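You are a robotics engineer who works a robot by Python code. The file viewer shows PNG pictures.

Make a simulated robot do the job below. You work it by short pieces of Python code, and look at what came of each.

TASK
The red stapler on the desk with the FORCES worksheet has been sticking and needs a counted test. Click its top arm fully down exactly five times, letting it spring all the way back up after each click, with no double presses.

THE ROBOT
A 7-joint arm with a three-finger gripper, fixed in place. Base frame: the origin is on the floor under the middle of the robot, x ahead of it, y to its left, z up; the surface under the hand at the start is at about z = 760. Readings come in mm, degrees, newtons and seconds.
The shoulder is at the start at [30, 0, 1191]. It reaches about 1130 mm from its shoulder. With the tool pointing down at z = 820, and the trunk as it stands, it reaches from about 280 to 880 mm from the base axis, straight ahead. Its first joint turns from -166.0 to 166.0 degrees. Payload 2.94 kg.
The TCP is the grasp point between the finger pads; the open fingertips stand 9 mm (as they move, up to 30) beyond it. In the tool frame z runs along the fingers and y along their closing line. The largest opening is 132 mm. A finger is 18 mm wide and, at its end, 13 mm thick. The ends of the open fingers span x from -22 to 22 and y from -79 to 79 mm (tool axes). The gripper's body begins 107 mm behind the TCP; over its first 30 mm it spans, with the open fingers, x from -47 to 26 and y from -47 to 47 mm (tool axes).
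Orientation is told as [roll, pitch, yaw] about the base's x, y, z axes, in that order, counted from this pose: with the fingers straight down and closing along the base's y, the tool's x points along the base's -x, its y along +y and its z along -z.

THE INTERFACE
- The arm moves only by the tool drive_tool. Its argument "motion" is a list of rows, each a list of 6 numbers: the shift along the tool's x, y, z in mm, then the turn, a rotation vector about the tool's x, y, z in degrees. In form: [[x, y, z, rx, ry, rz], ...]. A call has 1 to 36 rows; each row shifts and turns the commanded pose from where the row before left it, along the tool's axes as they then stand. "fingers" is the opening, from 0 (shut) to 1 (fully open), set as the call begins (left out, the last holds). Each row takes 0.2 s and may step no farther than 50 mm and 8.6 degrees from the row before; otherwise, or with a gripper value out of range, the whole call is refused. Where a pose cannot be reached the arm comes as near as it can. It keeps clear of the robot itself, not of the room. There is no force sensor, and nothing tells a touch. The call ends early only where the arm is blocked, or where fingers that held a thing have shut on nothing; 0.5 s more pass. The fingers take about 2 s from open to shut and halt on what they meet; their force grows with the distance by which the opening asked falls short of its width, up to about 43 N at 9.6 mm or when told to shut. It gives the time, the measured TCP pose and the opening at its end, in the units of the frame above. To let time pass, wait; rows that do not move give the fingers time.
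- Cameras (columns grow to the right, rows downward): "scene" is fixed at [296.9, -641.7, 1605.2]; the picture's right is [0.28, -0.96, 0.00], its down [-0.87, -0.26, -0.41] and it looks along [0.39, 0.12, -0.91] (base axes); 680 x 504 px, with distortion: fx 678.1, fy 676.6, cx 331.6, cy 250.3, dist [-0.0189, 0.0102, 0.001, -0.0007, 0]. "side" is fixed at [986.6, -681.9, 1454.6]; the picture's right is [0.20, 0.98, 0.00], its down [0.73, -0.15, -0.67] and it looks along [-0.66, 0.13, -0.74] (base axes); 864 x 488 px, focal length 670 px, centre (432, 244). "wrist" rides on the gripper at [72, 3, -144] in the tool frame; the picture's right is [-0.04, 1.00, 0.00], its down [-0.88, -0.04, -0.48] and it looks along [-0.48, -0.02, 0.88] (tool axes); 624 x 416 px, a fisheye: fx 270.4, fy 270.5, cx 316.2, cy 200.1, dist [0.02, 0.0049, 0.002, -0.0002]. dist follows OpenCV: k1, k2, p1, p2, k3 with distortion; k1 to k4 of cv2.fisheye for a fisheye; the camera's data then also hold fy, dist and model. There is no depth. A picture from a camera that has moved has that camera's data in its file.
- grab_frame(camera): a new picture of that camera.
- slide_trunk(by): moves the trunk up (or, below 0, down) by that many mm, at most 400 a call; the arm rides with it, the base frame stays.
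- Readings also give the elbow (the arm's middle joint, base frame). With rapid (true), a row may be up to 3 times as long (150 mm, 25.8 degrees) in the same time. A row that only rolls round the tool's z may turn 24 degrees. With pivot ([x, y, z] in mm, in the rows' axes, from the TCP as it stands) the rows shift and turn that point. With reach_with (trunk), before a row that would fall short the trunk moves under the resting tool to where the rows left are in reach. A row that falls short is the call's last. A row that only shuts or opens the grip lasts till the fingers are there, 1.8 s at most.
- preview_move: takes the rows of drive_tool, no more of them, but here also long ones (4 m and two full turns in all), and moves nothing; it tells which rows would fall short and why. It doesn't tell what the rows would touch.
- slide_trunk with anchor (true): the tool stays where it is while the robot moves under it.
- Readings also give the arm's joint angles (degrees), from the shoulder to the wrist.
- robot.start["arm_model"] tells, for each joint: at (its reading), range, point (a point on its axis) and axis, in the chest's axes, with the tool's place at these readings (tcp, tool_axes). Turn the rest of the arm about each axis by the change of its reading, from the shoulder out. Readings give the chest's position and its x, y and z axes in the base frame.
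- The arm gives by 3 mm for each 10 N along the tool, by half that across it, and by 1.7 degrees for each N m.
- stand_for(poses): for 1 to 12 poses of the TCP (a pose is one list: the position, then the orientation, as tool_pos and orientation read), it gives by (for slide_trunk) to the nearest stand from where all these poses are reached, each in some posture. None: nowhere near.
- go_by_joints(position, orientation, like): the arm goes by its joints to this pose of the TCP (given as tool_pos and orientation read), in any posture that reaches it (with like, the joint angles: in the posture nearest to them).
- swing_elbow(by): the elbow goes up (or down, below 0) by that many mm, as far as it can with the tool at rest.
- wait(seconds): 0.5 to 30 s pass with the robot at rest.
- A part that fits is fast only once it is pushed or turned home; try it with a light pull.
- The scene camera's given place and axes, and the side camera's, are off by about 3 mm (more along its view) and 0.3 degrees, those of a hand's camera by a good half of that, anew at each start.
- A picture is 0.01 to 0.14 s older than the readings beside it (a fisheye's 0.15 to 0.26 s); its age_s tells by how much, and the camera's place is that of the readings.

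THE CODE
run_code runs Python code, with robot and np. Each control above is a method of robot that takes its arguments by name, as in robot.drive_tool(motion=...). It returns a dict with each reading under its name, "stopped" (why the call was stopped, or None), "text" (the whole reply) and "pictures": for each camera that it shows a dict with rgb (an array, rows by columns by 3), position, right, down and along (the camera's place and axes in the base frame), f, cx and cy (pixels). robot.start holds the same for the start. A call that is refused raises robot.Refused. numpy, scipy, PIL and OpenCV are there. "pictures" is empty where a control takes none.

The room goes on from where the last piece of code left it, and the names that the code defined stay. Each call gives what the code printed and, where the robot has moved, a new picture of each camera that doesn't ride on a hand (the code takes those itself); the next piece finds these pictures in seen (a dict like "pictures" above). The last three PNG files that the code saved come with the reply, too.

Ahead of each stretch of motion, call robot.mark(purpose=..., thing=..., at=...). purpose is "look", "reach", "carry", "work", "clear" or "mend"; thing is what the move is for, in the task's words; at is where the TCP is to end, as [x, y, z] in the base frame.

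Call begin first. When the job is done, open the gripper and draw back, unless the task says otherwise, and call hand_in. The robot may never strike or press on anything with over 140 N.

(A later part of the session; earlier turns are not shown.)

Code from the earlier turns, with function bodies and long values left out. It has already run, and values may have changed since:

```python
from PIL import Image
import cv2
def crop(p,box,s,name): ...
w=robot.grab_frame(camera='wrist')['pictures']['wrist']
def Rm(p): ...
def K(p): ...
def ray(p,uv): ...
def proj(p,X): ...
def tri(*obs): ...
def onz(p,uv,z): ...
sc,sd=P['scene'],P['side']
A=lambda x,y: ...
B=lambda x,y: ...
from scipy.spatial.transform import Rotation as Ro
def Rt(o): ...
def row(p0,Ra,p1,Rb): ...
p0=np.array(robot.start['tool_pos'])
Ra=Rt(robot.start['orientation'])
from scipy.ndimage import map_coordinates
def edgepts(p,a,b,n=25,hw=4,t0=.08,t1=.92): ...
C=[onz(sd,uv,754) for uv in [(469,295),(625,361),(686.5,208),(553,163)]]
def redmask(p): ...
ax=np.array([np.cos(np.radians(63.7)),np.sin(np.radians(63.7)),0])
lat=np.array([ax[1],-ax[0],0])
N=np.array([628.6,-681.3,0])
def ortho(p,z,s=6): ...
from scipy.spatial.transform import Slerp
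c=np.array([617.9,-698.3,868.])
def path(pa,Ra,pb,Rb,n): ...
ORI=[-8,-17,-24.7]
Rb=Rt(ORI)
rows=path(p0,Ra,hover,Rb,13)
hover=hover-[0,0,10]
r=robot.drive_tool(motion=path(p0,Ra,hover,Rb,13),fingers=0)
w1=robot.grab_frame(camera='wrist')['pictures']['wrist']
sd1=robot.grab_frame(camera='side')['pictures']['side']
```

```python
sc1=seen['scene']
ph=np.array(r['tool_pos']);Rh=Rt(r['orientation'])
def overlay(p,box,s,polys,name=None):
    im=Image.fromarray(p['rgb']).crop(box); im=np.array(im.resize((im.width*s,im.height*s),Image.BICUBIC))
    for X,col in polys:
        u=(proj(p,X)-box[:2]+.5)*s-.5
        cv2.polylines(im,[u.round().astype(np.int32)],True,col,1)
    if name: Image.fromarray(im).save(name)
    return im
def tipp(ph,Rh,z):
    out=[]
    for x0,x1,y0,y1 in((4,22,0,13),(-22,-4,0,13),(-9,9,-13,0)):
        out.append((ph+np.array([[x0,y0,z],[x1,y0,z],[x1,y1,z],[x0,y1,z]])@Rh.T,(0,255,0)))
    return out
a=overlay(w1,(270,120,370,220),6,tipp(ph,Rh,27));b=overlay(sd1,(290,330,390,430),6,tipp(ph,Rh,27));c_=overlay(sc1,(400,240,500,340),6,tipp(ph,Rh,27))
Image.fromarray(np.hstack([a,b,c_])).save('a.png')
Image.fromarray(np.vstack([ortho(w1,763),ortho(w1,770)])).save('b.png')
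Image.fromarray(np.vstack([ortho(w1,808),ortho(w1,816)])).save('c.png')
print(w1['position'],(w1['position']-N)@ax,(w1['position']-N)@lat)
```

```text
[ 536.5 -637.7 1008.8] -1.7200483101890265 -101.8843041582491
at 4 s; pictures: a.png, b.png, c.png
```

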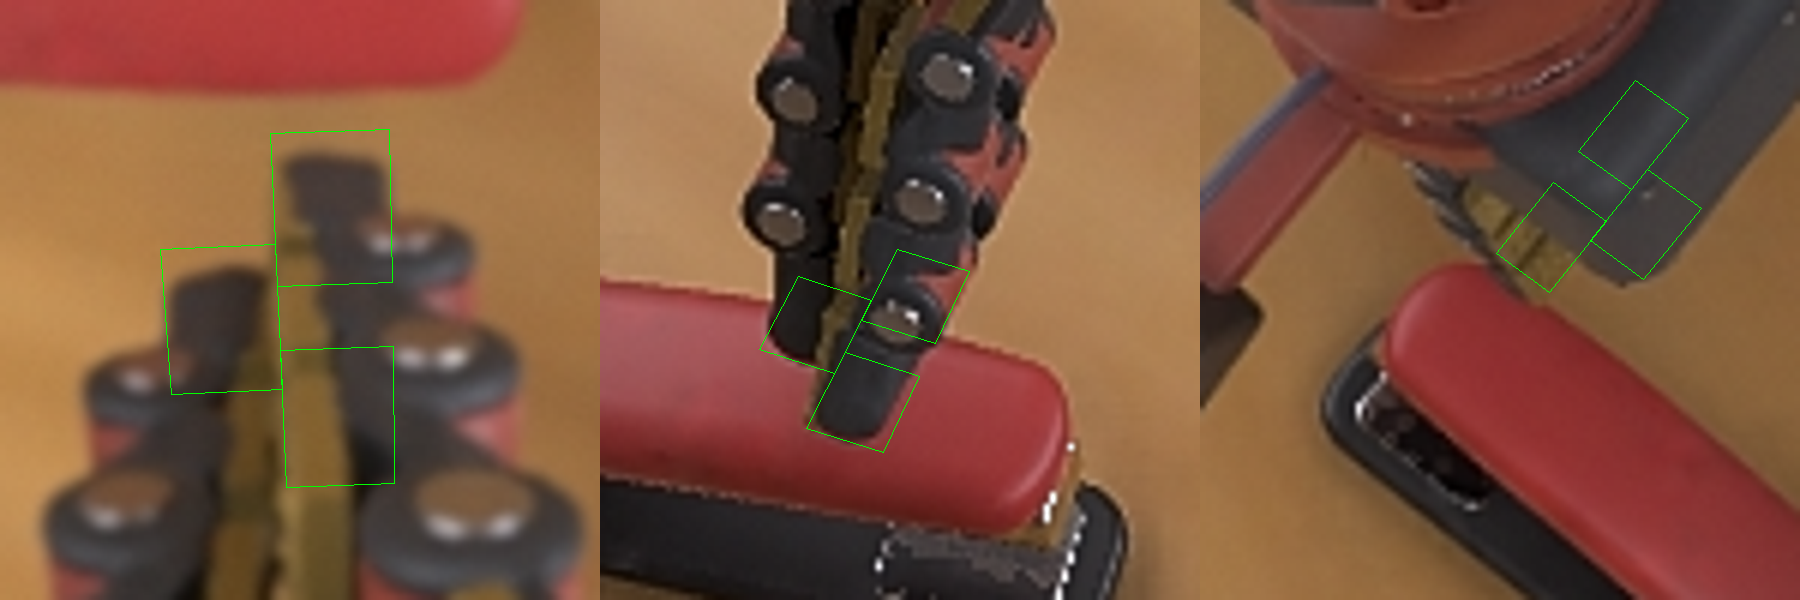

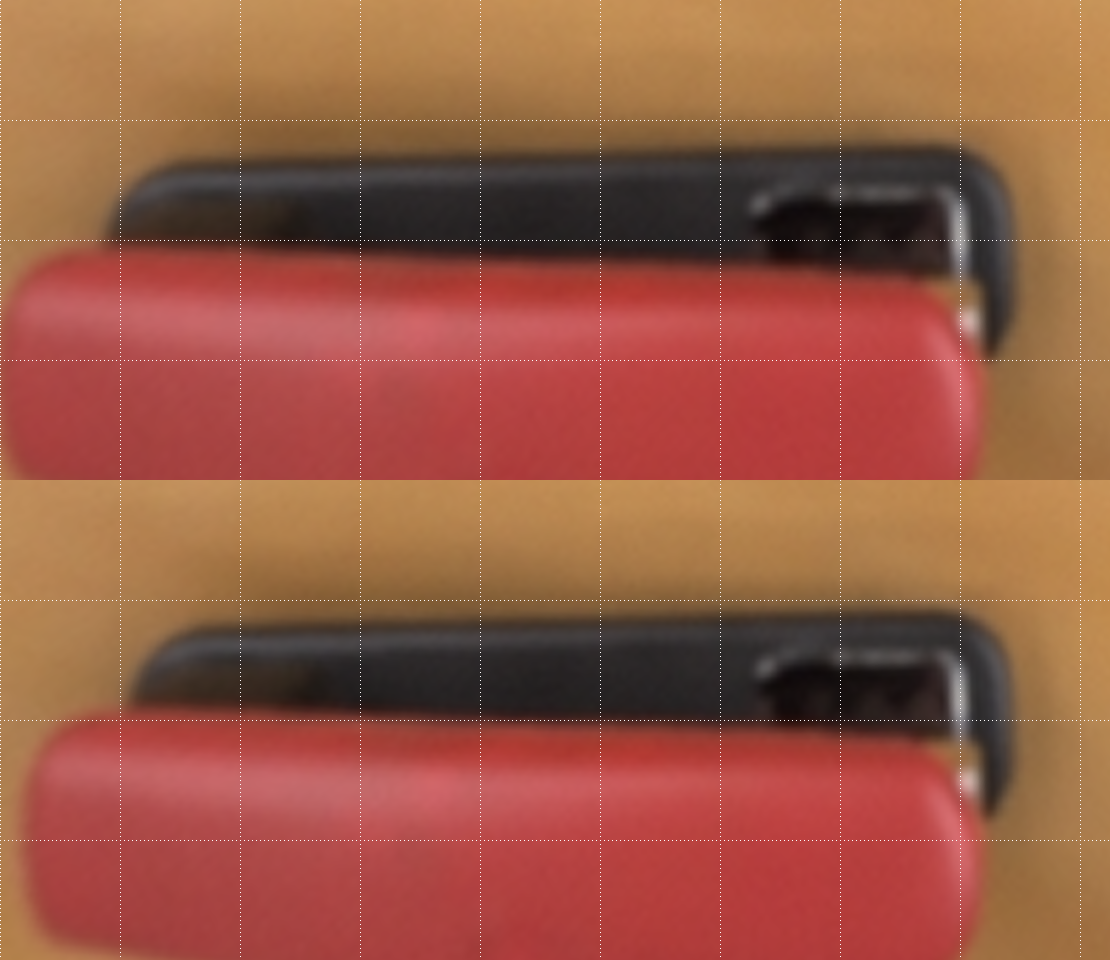

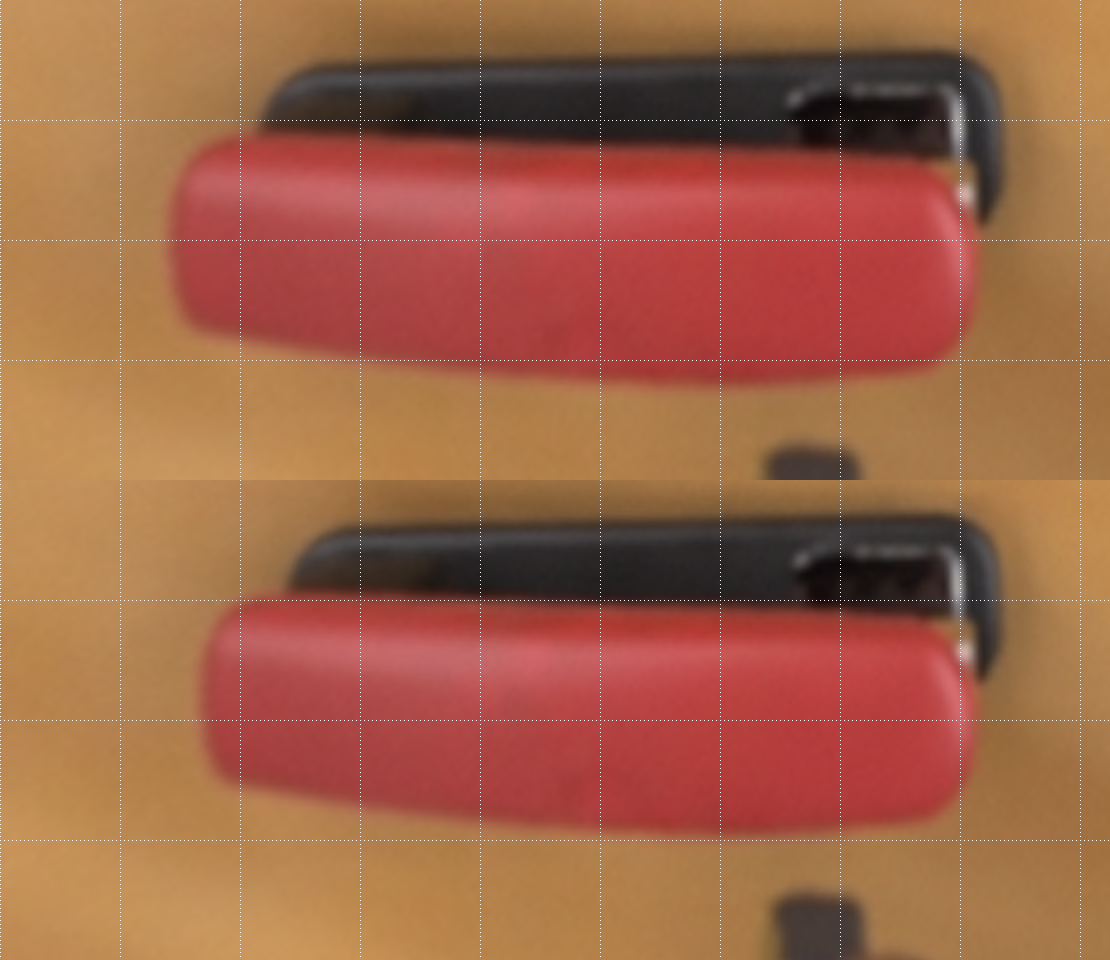

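```python
TIP=np.array([20.5,7,26])
def st(X): X=np.array(X)-N; return np.array([X@ax,X@lat,X[2]])
def ts(a): return N+a[0]*ax+a[1]*lat+[0,0,a[2]]
print('tip now',st(ph+Rh@TIP))
cmd=ph.copy()   # where the unloaded tool stands
def go(pts,**k):
    global cmd
    rows=[]
    for q in pts:
        rows.append([float(v) for v in Rb.T@(q-cmd)]+[0,0,0]); cmd=np.array(q,float)
    r=robot.drive_tool(motion=rows,**k)
    p=np.array(r['tool_pos']);R=Rt(r['orientation']);d=p-cmd
    print('t',r['clock'],'stop',r['stopped'],'pos',p,r['orientation'],'w',r['gripper_width'],'tip',st(p+R@TIP).round(1),'give',np.round([d@ax,d@lat,d[2]],1),'chest',r['chest position'],r['joint angles'])
    return r
def look(name):
    w=robot.grab_frame(camera='wrist')['pictures']['wrist'];s=robot.grab_frame(camera='side')['pictures']['side']
    a=overlay(w,(170,70,400,210),4,[]);b=overlay(s,(235,350,395,462),5,[])
    Image.fromarray(np.hstack([a,b])).save(name);return w,s
up=ts([-18,2,831])-Rh@TIP
robot.mark(purpose='reach',thing="red stapler's top arm",at=[float(v) for v in up])
s=np.array([.15,.5,.85,1]);r=go([ph+(up-ph)*t for t in s])
w2,sd2=look('a.png')
```

```text
tip now [-18.24984841  -2.90255613 861.4378209 ]
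t 5.0 stop None pos [ 631.4 -705.9  862.8] [-7.7, -17.0, -24.4] w 0.0 tip [-17.8   1.5 831.3] give [ 0.2 -0.4  0.2] chest [5.9, -5.2, 1190.8] [49.6, 71.3, 11.8, 30.2, 0.0, 47.7, -24.0]
at 5 s; pictures: scene, side, a.png
```

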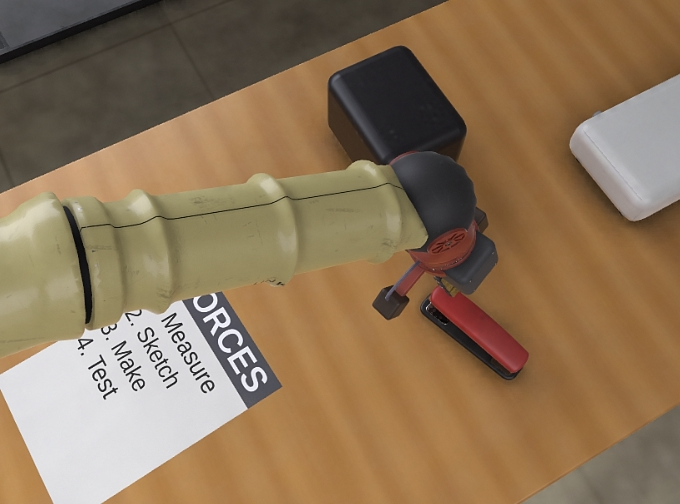

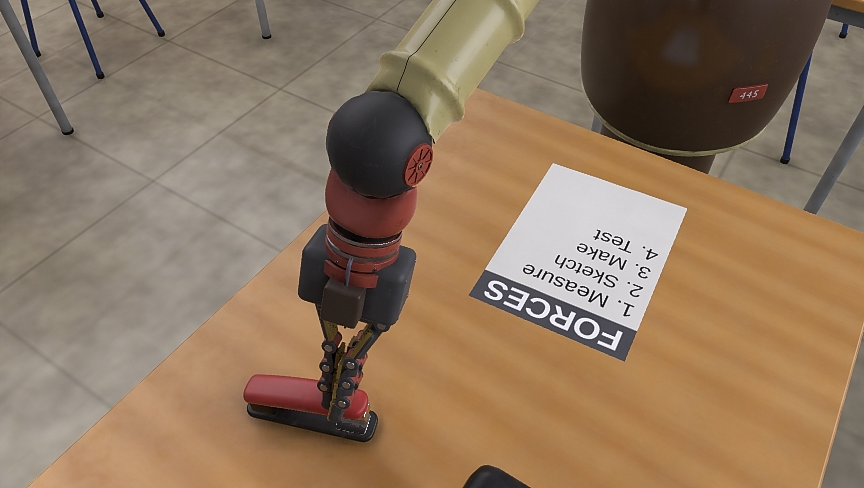

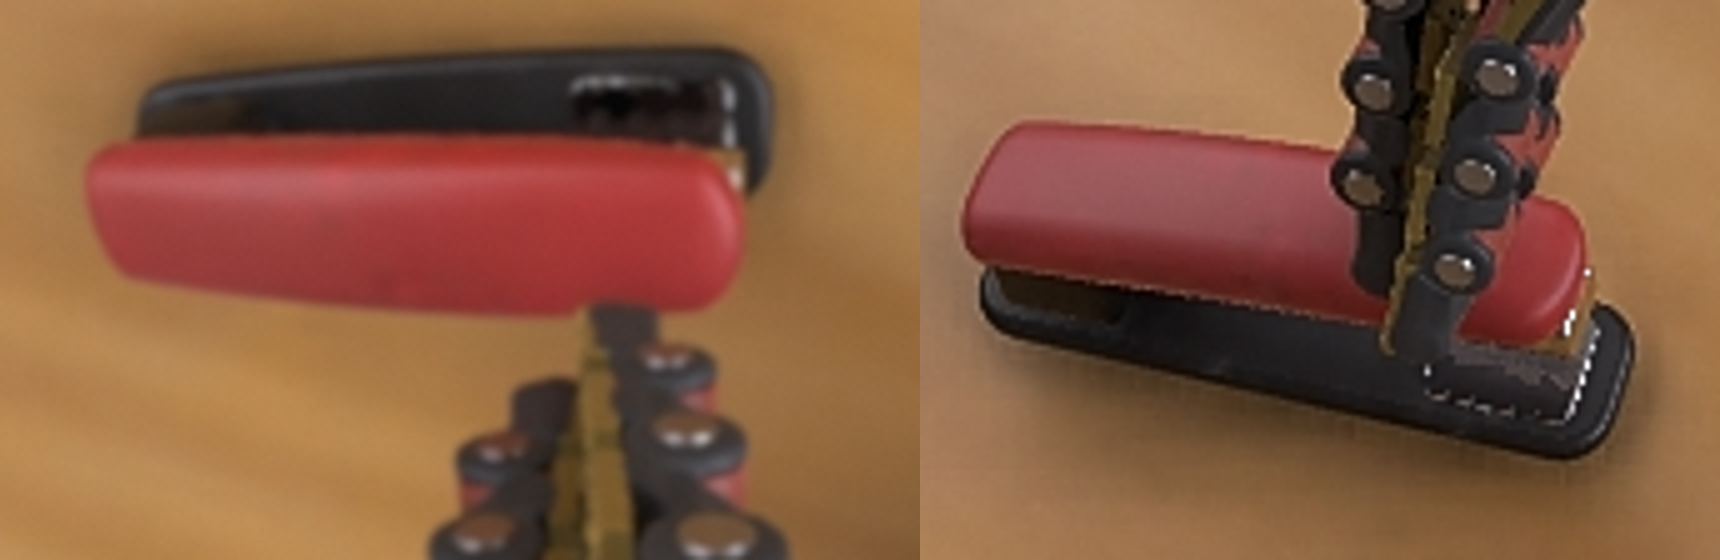

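```python
def sil(p,a0):
    # red edges along lat in the plane ax=a0, z=812
    l=np.arange(-35,40,.1);X=np.array([ts([a0,v,812]) for v in l]);u=proj(p,X);im=p['rgb'].astype(float)
    v=np.stack([map_coordinates(im[...,c],[u[:,1],u[:,0]],order=1) for c in range(3)],1)
    red=v[:,0]-2*v[:,1]+v[:,2]; m=red>0.45*np.percentile(red,75)
    return l[m].min(),l[m].max()
ims=[]
for a0 in (-35,-12):
    im=np.full((700,700,3),255,np.uint8);T=lambda l,z:(int(350+l*10),int(350-(z-812)*10))
    for k in range(-30,31,10): cv2.line(im,T(k,700),T(k,900),(220,220,220));cv2.line(im,T(-50,810+k),T(50,810+k),(220,220,220));cv2.putText(im,str(810+k),T(-34,810+k),0,.4,(0,0,0));cv2.putText(im,str(k),T(k,778),0,.4,(0,0,0))
    for p,col in((sd,(0,0,255)),(w1,(255,0,0)),(w2,(255,128,0)),(sc,(0,180,0))):
        o=st(p['position']);e=sil(p,a0);print(a0,o.round(),np.round(e,1))
        for l in e:
            k=(o[1]-l)/(o[2]-812);cv2.line(im,T(l-40*k,772),T(l+40*k,852),col)
    o,d=ray(w2,(170+622/4-.4,70+305/4-.4));a=st(o+d*150);b=st(o+d*200);cv2.line(im,T(a[1],a[2]),T(b[1],b[2]),(0,0,0))
    p_=np.array(r['tool_pos']);R_=Rt(r['orientation'])
    q=[st(p_+R_@[x,7,z]) for x,z in((22,0),(22,26),(4,26),(4,0))];cv2.polylines(im,[np.array([T(v[1],v[2]) for v in q])],False,(0,0,0))
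    ims.append(im)
Image.fromarray(np.hstack(ims)).save('a.png')
# finger joints in the tool frame, open and shut, by the wrist camera
def tool_on_x(p,pp,R,uv,x):
    o,d=ray(p,uv);o=R.T@(o-pp);d=R.T@d;return (o+d*(x-o[0])/d[0]).round(1)
for uv in ((1037,438),(968,378),(921,338),(865,306)): print('open',tool_on_x(w,p0,Ra,(uv[0]/2-.25,uv[1]/2-.25),22))
for uv in ((698,406),(683,352),(675,318),(651,292)): print('shut',tool_on_x(w1,ph,Rh,(uv[0]/2-.25,uv[1]/2-.25),22))
for uv in ((977,205),(942,320),(903,432),(845,556)): print('open side',tool_on_x(sd,p0,Ra,(470+uv[0]/5-.4,uv[1]/5-.4),-22))
for uv in ((640,463),(617,567),(598,667),(555,767)): print('shut side',tool_on_x(sd1,ph,Rh,(220+uv[0]/5-.4,250+uv[1]/5-.4),-22))
```

```text
-35 [ 158.  321. 1455.] [-16.3  21.5]
-35 [  -2. -102. 1009.] [-16.7  21.6]
-35 [ -1. -97. 978.] [-18.5  18.9]
-35 [-111. -315. 1605.] [-23.   14.5]
-12 [ 158.  321. 1455.] [-15.6  19.3]
-12 [  -2. -102. 1009.] [-15.6  19.8]
-12 [ -1. -97. 978.] [-17.1  17.1]
-12 [-111. -315. 1605.] [-22.   12.9]
open [ 22.   73.2 -76.7]
open [ 22.   72.  -52.2]
open [ 22.   71.6 -29.8]
open [22.  65.9 -5.7]
shut [ 22.   13.3 -56.6]
shut [ 22.   12.5 -30.9]
shut [22.  12.4 -7.6]
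shut [22.   6.7 17.1]
open side [-22.   81.4 -73.1]
open side [-22.   81.  -47.6]
open side [-22.   79.5 -21.4]
open side [-22.   74.2   8.9]
shut side [-22.   12.7 -54.1]
shut side [-22.   11.9 -28.1]
shut side [-22.   11.6  -2.2]
shut side [-22.    6.7  26.9]
at 5 s; pictures: a.png
```

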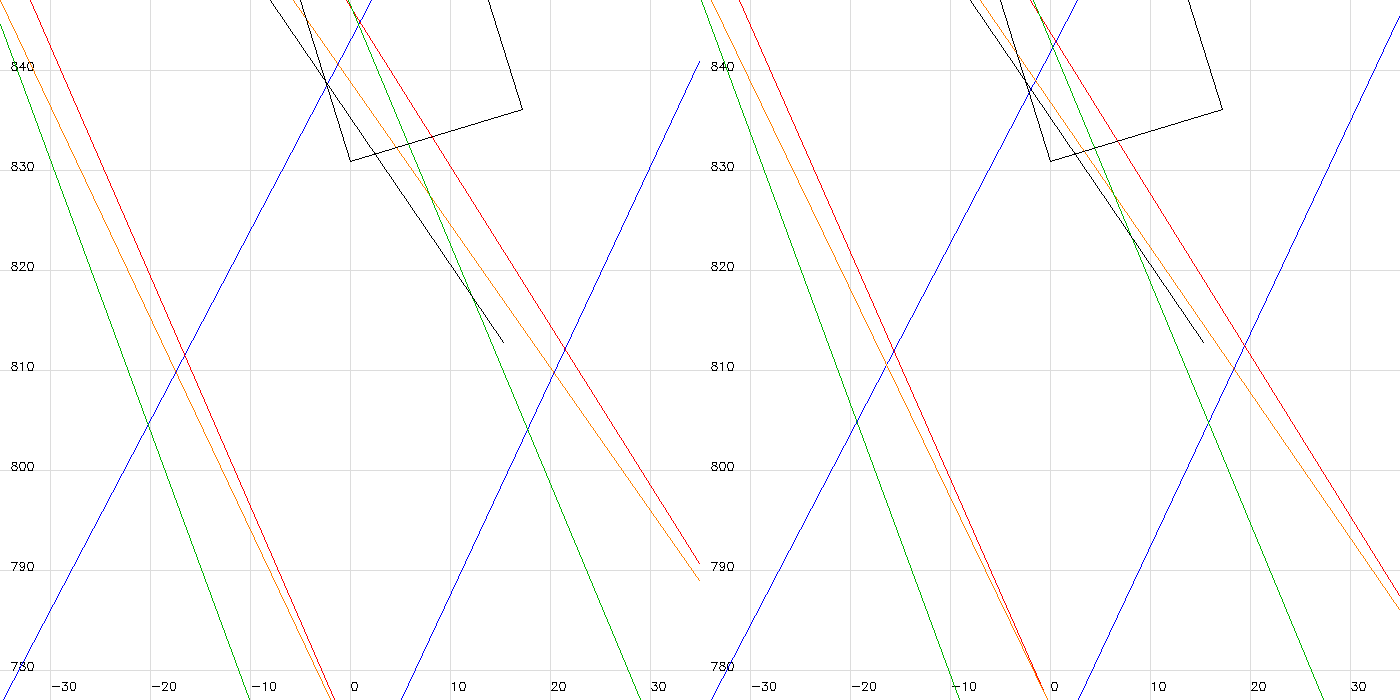

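```python
tcp=lambda a:ts(a)-Rh@TIP
robot.mark(purpose='work',thing="red stapler's top arm, click 1",at=[float(v) for v in tcp([-15.5,1.8,795])])
r=go([tcp(a) for a in ([-18,1.5,826],[-18,1.2,820],[-17,1.2,813],[-16.2,1.3,806],[-15.7,1.5,800],[-15.5,1.8,795])])
w3,sd3=look('a.png')
```

```text
t 6.6 stop None pos [ 634.1 -703.   832.7] [-7.8, -16.9, -24.6] w 0.0 tip [-14.    2.6 801.2] give [1.5 0.9 6.1] chest [3.7, -2.8, 1190.7] [49.4, 75.7, 10.4, 27.6, -0.1, 47.4, -23.5]
at 7 s; pictures: scene, side, a.png
```

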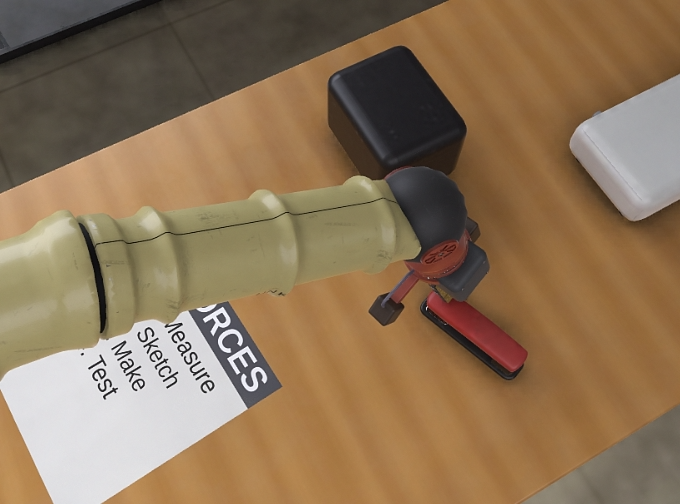

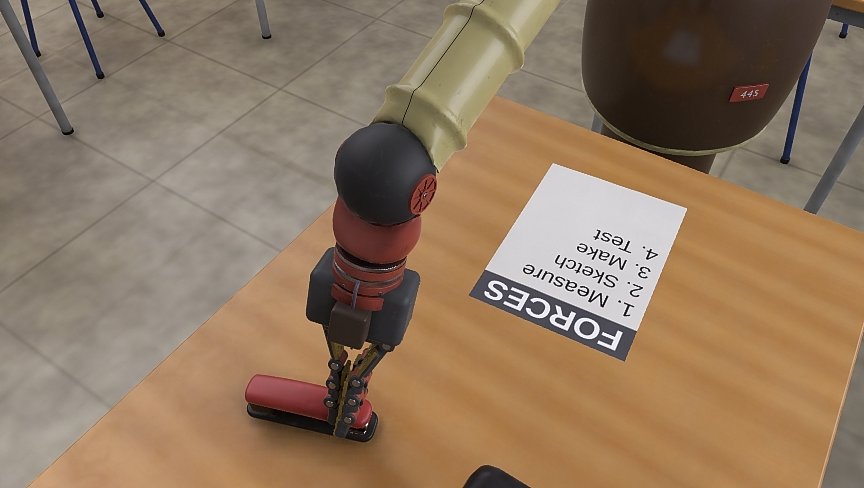

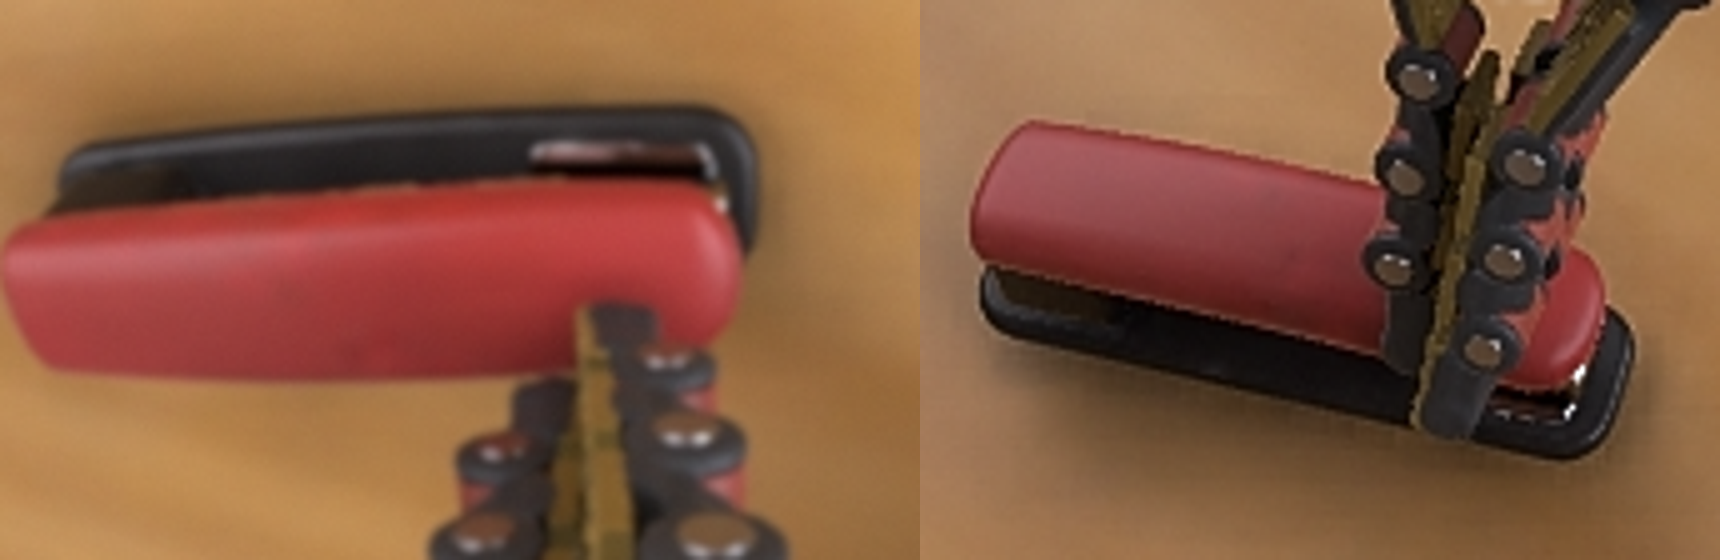

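```python
print(r['text'])
robot.mark(purpose='work',thing="red stapler's top arm, click 1",at=[float(v) for v in tcp([-15.2,2.0,786])])
r=go([tcp(a) for a in ([-15.3,1.9,790],[-15.2,2.0,786])])
print(r['text'])
w4,sd4=look('a.png')
```

```text
clock: 6.6
tool_pos: [634.1, -703.0, 832.7]
orientation: [-7.8, -16.9, -24.6]
gripper_width: 0.0
joint angles: [49.4, 75.7, 10.4, 27.6, -0.1, 47.4, -23.5]
elbow: [315.0, -335.2, 1219.8]
joints allow a turn about the tool's z of: [190.0, -150.0]
trunk travel left (down, up): [-255.0, 285.0]
chest position: [3.7, -2.8, 1190.7]
chest axes: [[1.0, 0.0, -0.0037], [0.0, 1.0, 0.0026], [0.0037, -0.0026, 1.0]]
t 7.2 stop None pos [ 634.3 -703.   832.5] [-8.0, -16.8, -24.5] w 0.0 tip [-14.    2.7 801. ] give [ 1.3  0.9 14.9] chest [2.0, -1.0, 1190.1] [49.3, 77.1, 9.4, 26.6, -0.3, 48.2, -23.4]
clock: 7.2
tool_pos: [634.3, -703.0, 832.5]
orientation: [-8.0, -16.8, -24.5]
gripper_width: 0.0
joint angles: [49.3, 77.1, 9.4, 26.6, -0.3, 48.2, -23.4]
elbow: [319.6, -335.8, 1214.1]
joints allow a turn about the tool's z of: [190.0, -150.0]
trunk travel left (down, up): [-255.0, 285.0]
chest position: [2.0, -1.0, 1190.1]
chest axes: [[1.0, 0.0, -0.0021], [0.0, 1.0, 0.0008], [0.0021, -0.0008, 1.0]]
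at 7 s; pictures: scene, side, a.png
```

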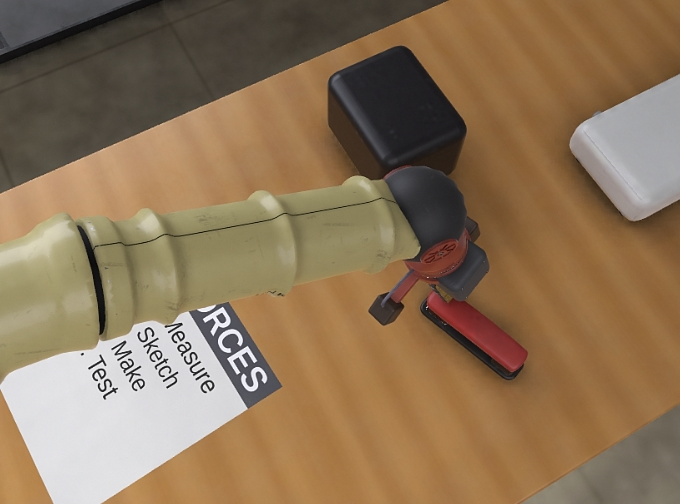

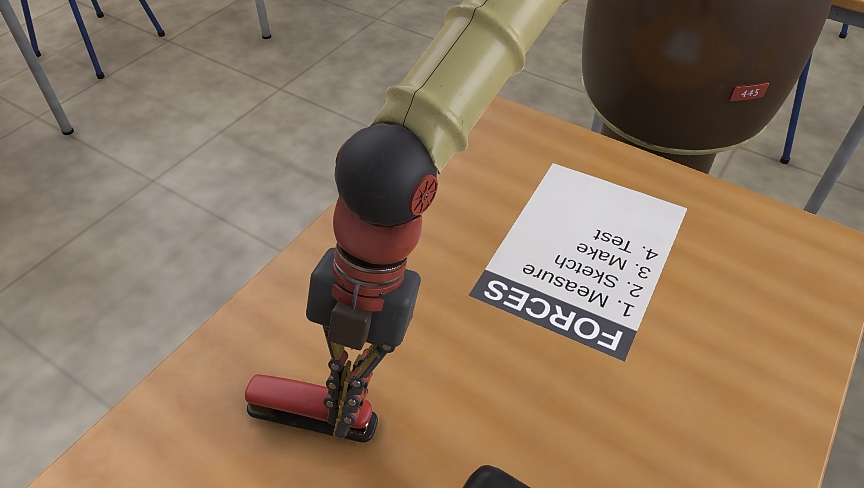

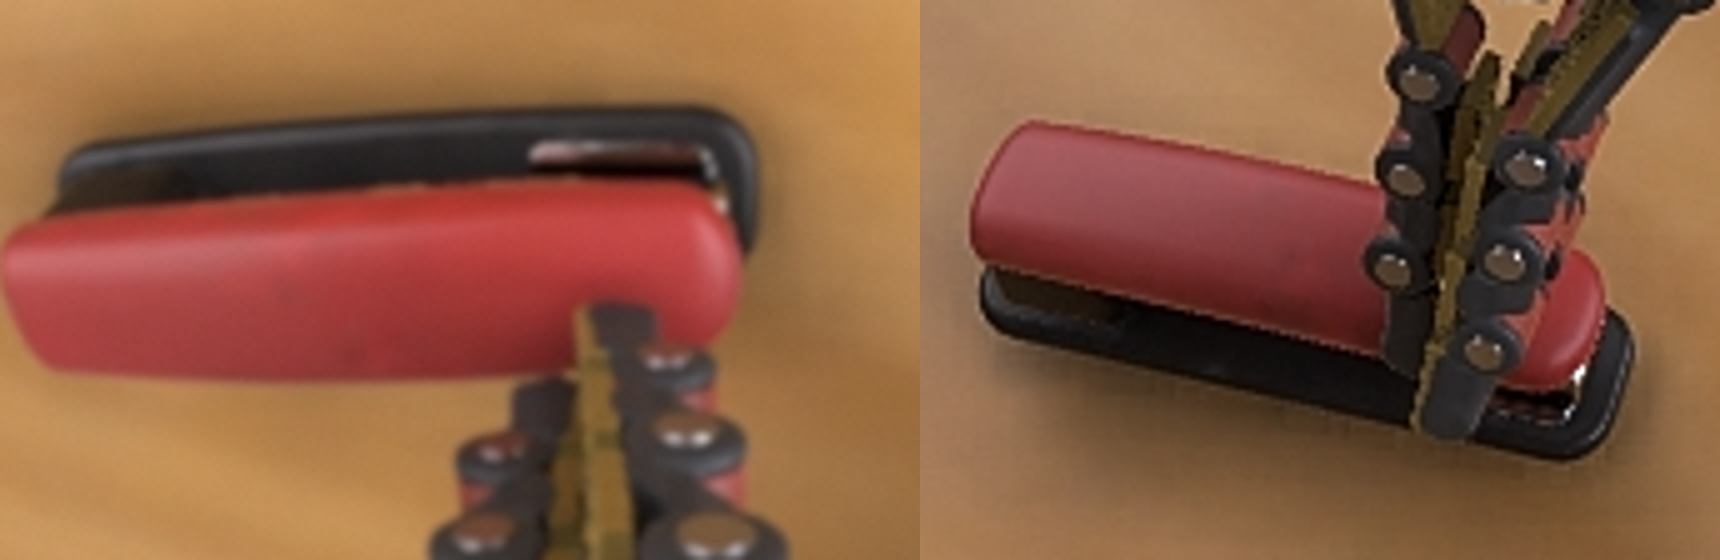

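```python
def avg(cam,n=6):
    ps=[robot.grab_frame(camera=cam)['pictures'][cam] for _ in range(n)]
    p=dict(ps[0]);p['rgb']=np.mean([q['rgb'] for q in ps],0).round().astype(np.uint8);return p
w4,sd4,sc4=avg('wrist'),avg('side'),avg('scene')
g=lambda im:(255*(im/255.)**.6).astype(np.uint8)
Image.fromarray(g(np.hstack([overlay(p,(325,385,385,445),13,[]) for p in (sd,sd4)]))).save('a.png')
Image.fromarray(g(np.hstack([overlay(p,(295,75,370,150),11,[]) for p in (w2,w4)]))).save('b.png')
Image.fromarray(g(np.vstack([ortho(p,770) for p in (w4,sd4,sc4)]))).save('c.png')
```

```text
at 7 s; pictures: a.png, b.png, c.png
```

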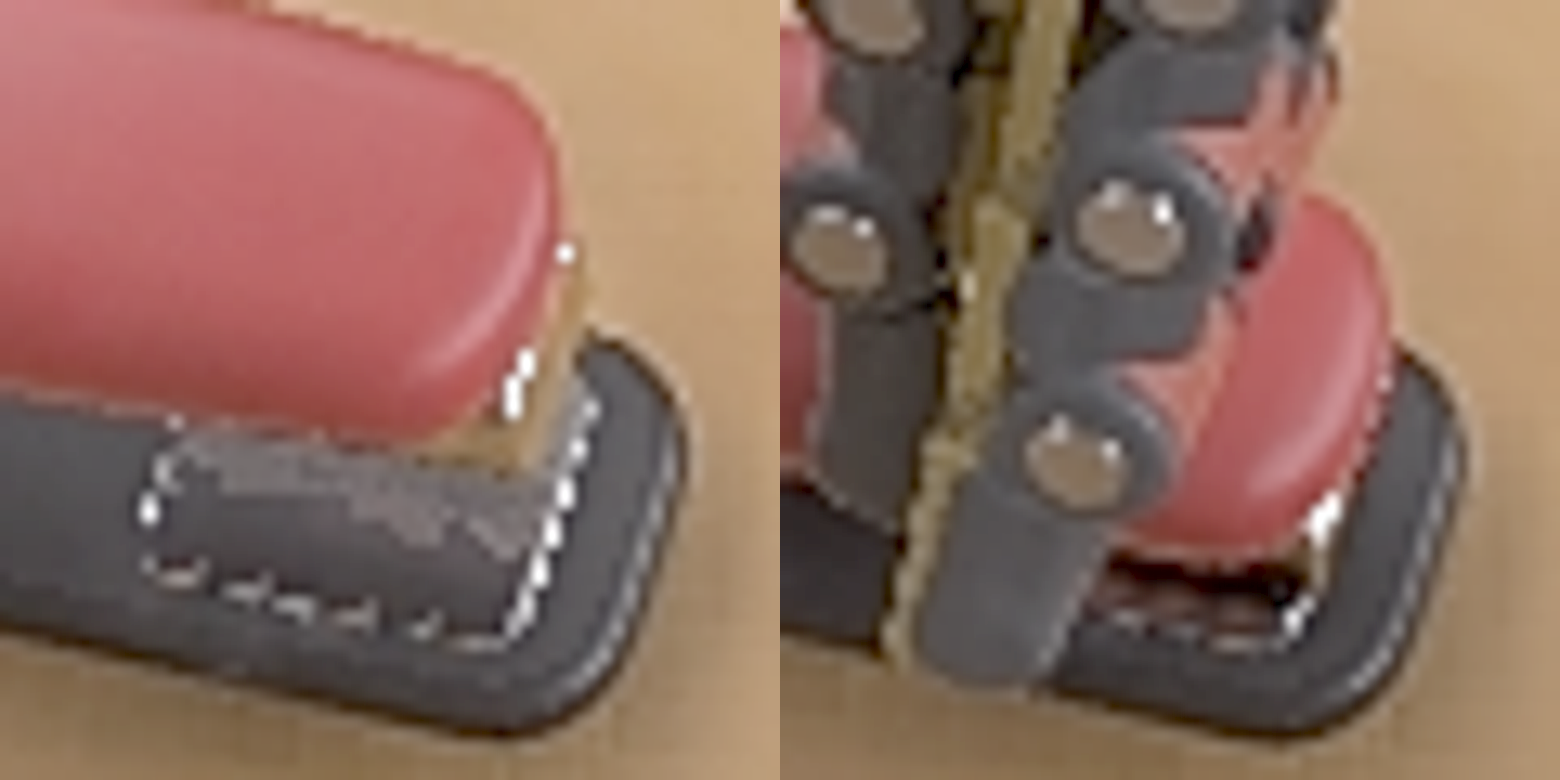

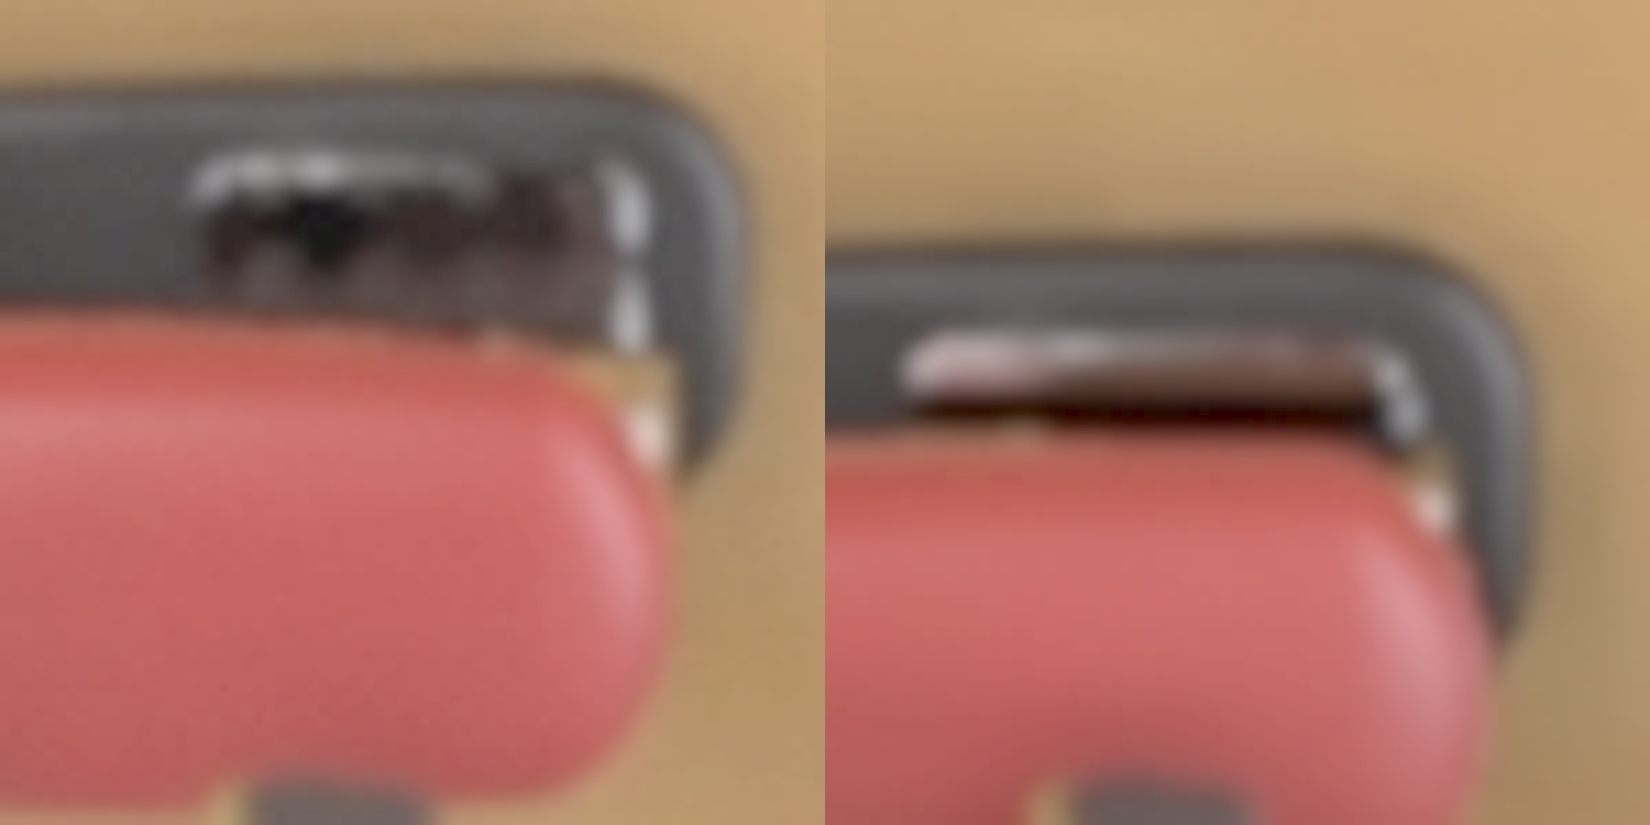

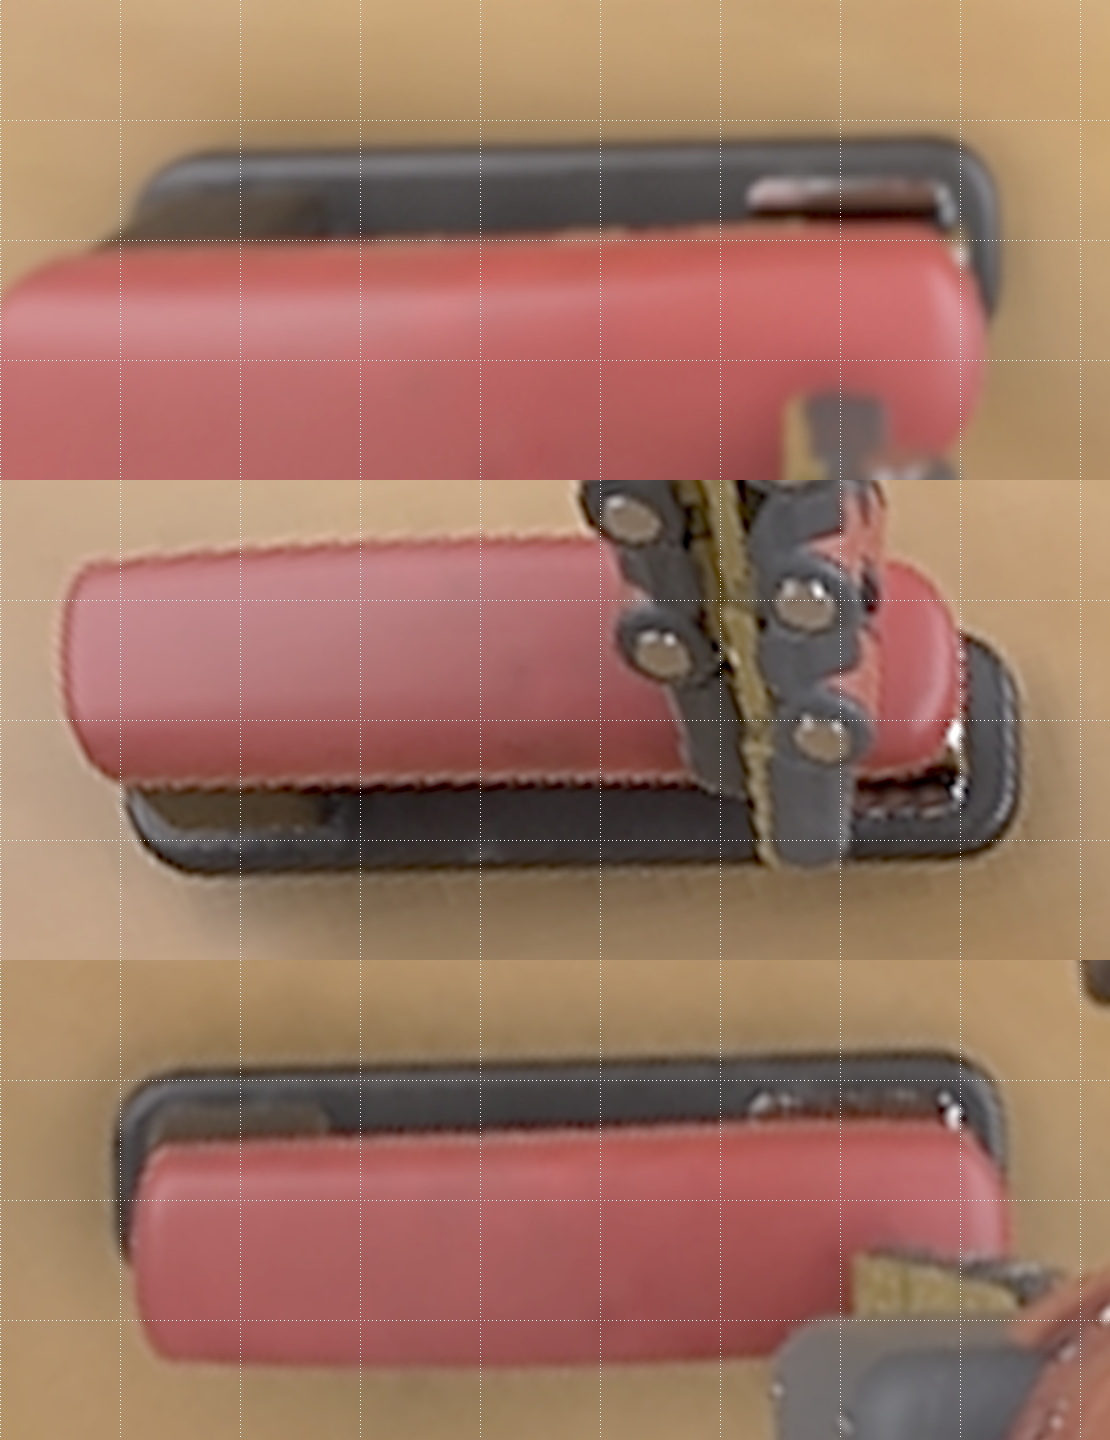

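```python
robot.mark(purpose='work',thing="red stapler's top arm, click 1",at=[float(v) for v in tcp([-15.2,2.6,778])])
r=go([tcp(a) for a in ([-15.2,2.3,782],[-15.2,2.6,778])])
print(r['text'])
w5,sd5=look('a.png')
Image.fromarray(g(np.hstack([overlay(p,(295,75,370,150),11,[]) for p in (w4,w5)]))).save('b.png')
```

```text
t 7.9 stop None pos [ 634.4 -703.6  832.3] [-8.1, -16.6, -24.7] w 0.0 tip [-14.5   3.  800.8] give [ 0.8  0.6 22.7] chest [0.5, 1.2, 1190.5] [49.2, 79.5, 7.6, 24.7, -0.7, 49.8, -23.0]
clock: 7.9
tool_pos: [634.4, -703.6, 832.3]
orientation: [-8.1, -16.6, -24.7]
gripper_width: 0.0
joint angles: [49.2, 79.5, 7.6, 24.7, -0.7, 49.8, -23.0]
elbow: [320.5, -338.1, 1202.9]
joints allow a turn about the tool's z of: [190.0, -150.0]
trunk travel left (down, up): [-255.0, 285.0]
chest position: [0.5, 1.2, 1190.5]
chest axes: [[1.0, -0.0001, -0.0003], [0.0001, 1.0, -0.001], [0.0003, 0.001, 1.0]]
at 8 s; pictures: scene, side, a.png, b.png
```

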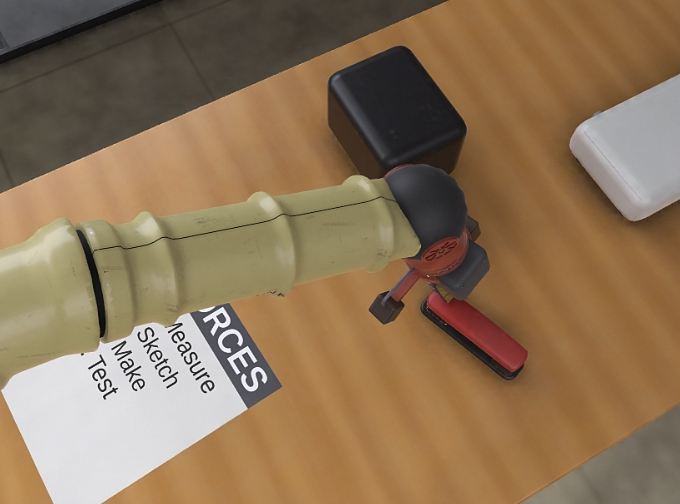

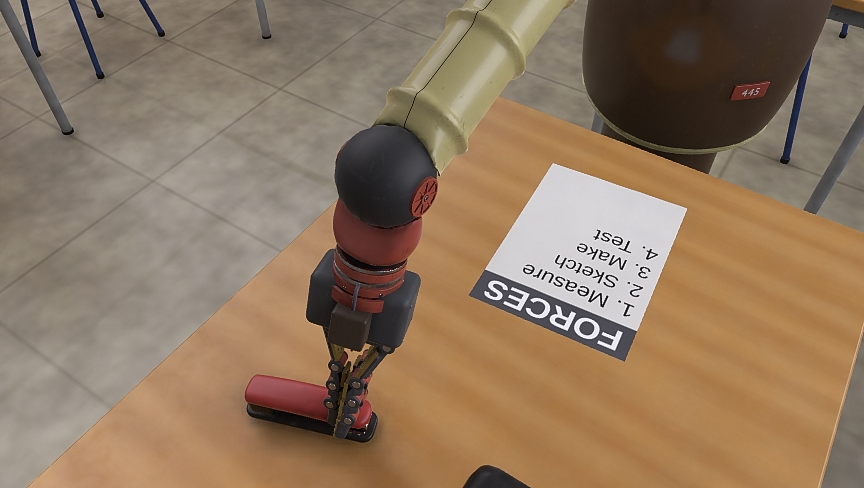

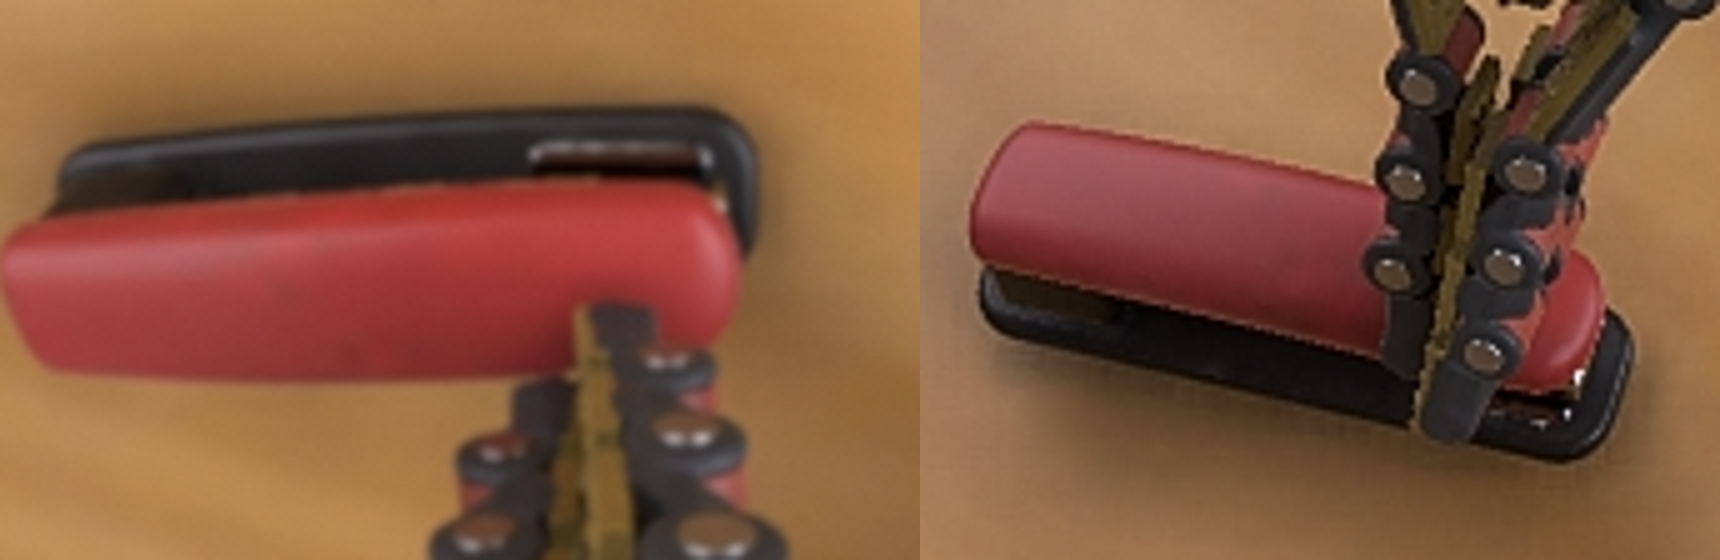

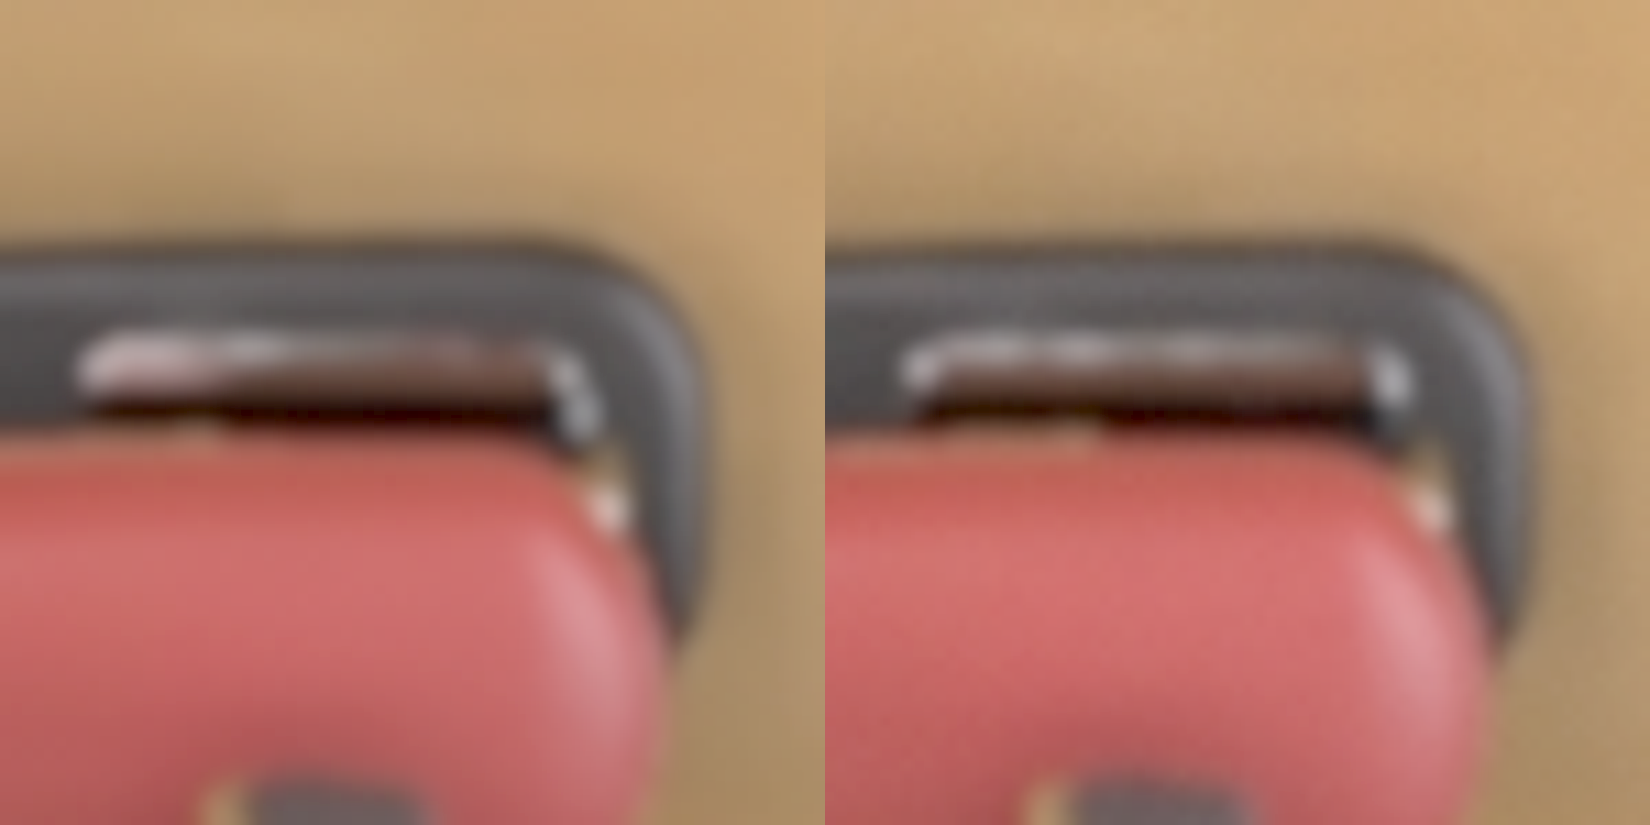

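```python
UP=[[-15.4,1.8,793],[-15.8,1.5,804],[-17,1.3,815],[-18,1.3,825],[-18,1.3,831]]
robot.mark(purpose='work',thing="red stapler's top arm, let it spring up after click 1",at=[float(v) for v in tcp(UP[-1])])
r=go([tcp(a) for a in [[-15.2,2.2,784]]+UP])
w6,sd6=look('a.png')
def topz():
    s=robot.grab_frame(camera='side')['pictures']['side'];c=robot.grab_frame(camera='scene')['pictures']['scene']
    print('edges vs start: side',[np.round(np.subtract(sil(s,a),sil(sd,a)),1) for a in(-120,-80,-65)],'scene',[np.round(np.subtract(sil(c,a),sil(sc,a)),1) for a in(-120,-80,-65)])
    Image.fromarray(np.vstack([np.hstack([overlay(p,(235,360,395,450),5,[]) for p in (sd2,s)]),np.hstack([overlay(p,(395,275,555,390),5,[]) for p in (sc,c)])])).save('b.png')
topz()
```

```text
t 9.5 stop None pos [ 630.7 -706.6  860.1] [-8.0, -17.1, -24.7] w 0.0 tip [-18.8   1.3 828.5] give [-0.8 -0.  -2.5] chest [5.0, -5.0, 1189.7] [49.6, 71.2, 11.9, 30.8, -0.4, 47.0, -23.4]
edges vs start: side [array([0.4, 0.2]), array([0.4, 0.6]), array([0.4, 0.7])] scene [array([0.2, 0.3]), array([0.3, 0.4]), array([0.3, 0.1])]
at 9 s; pictures: scene, side, a.png, b.png
```

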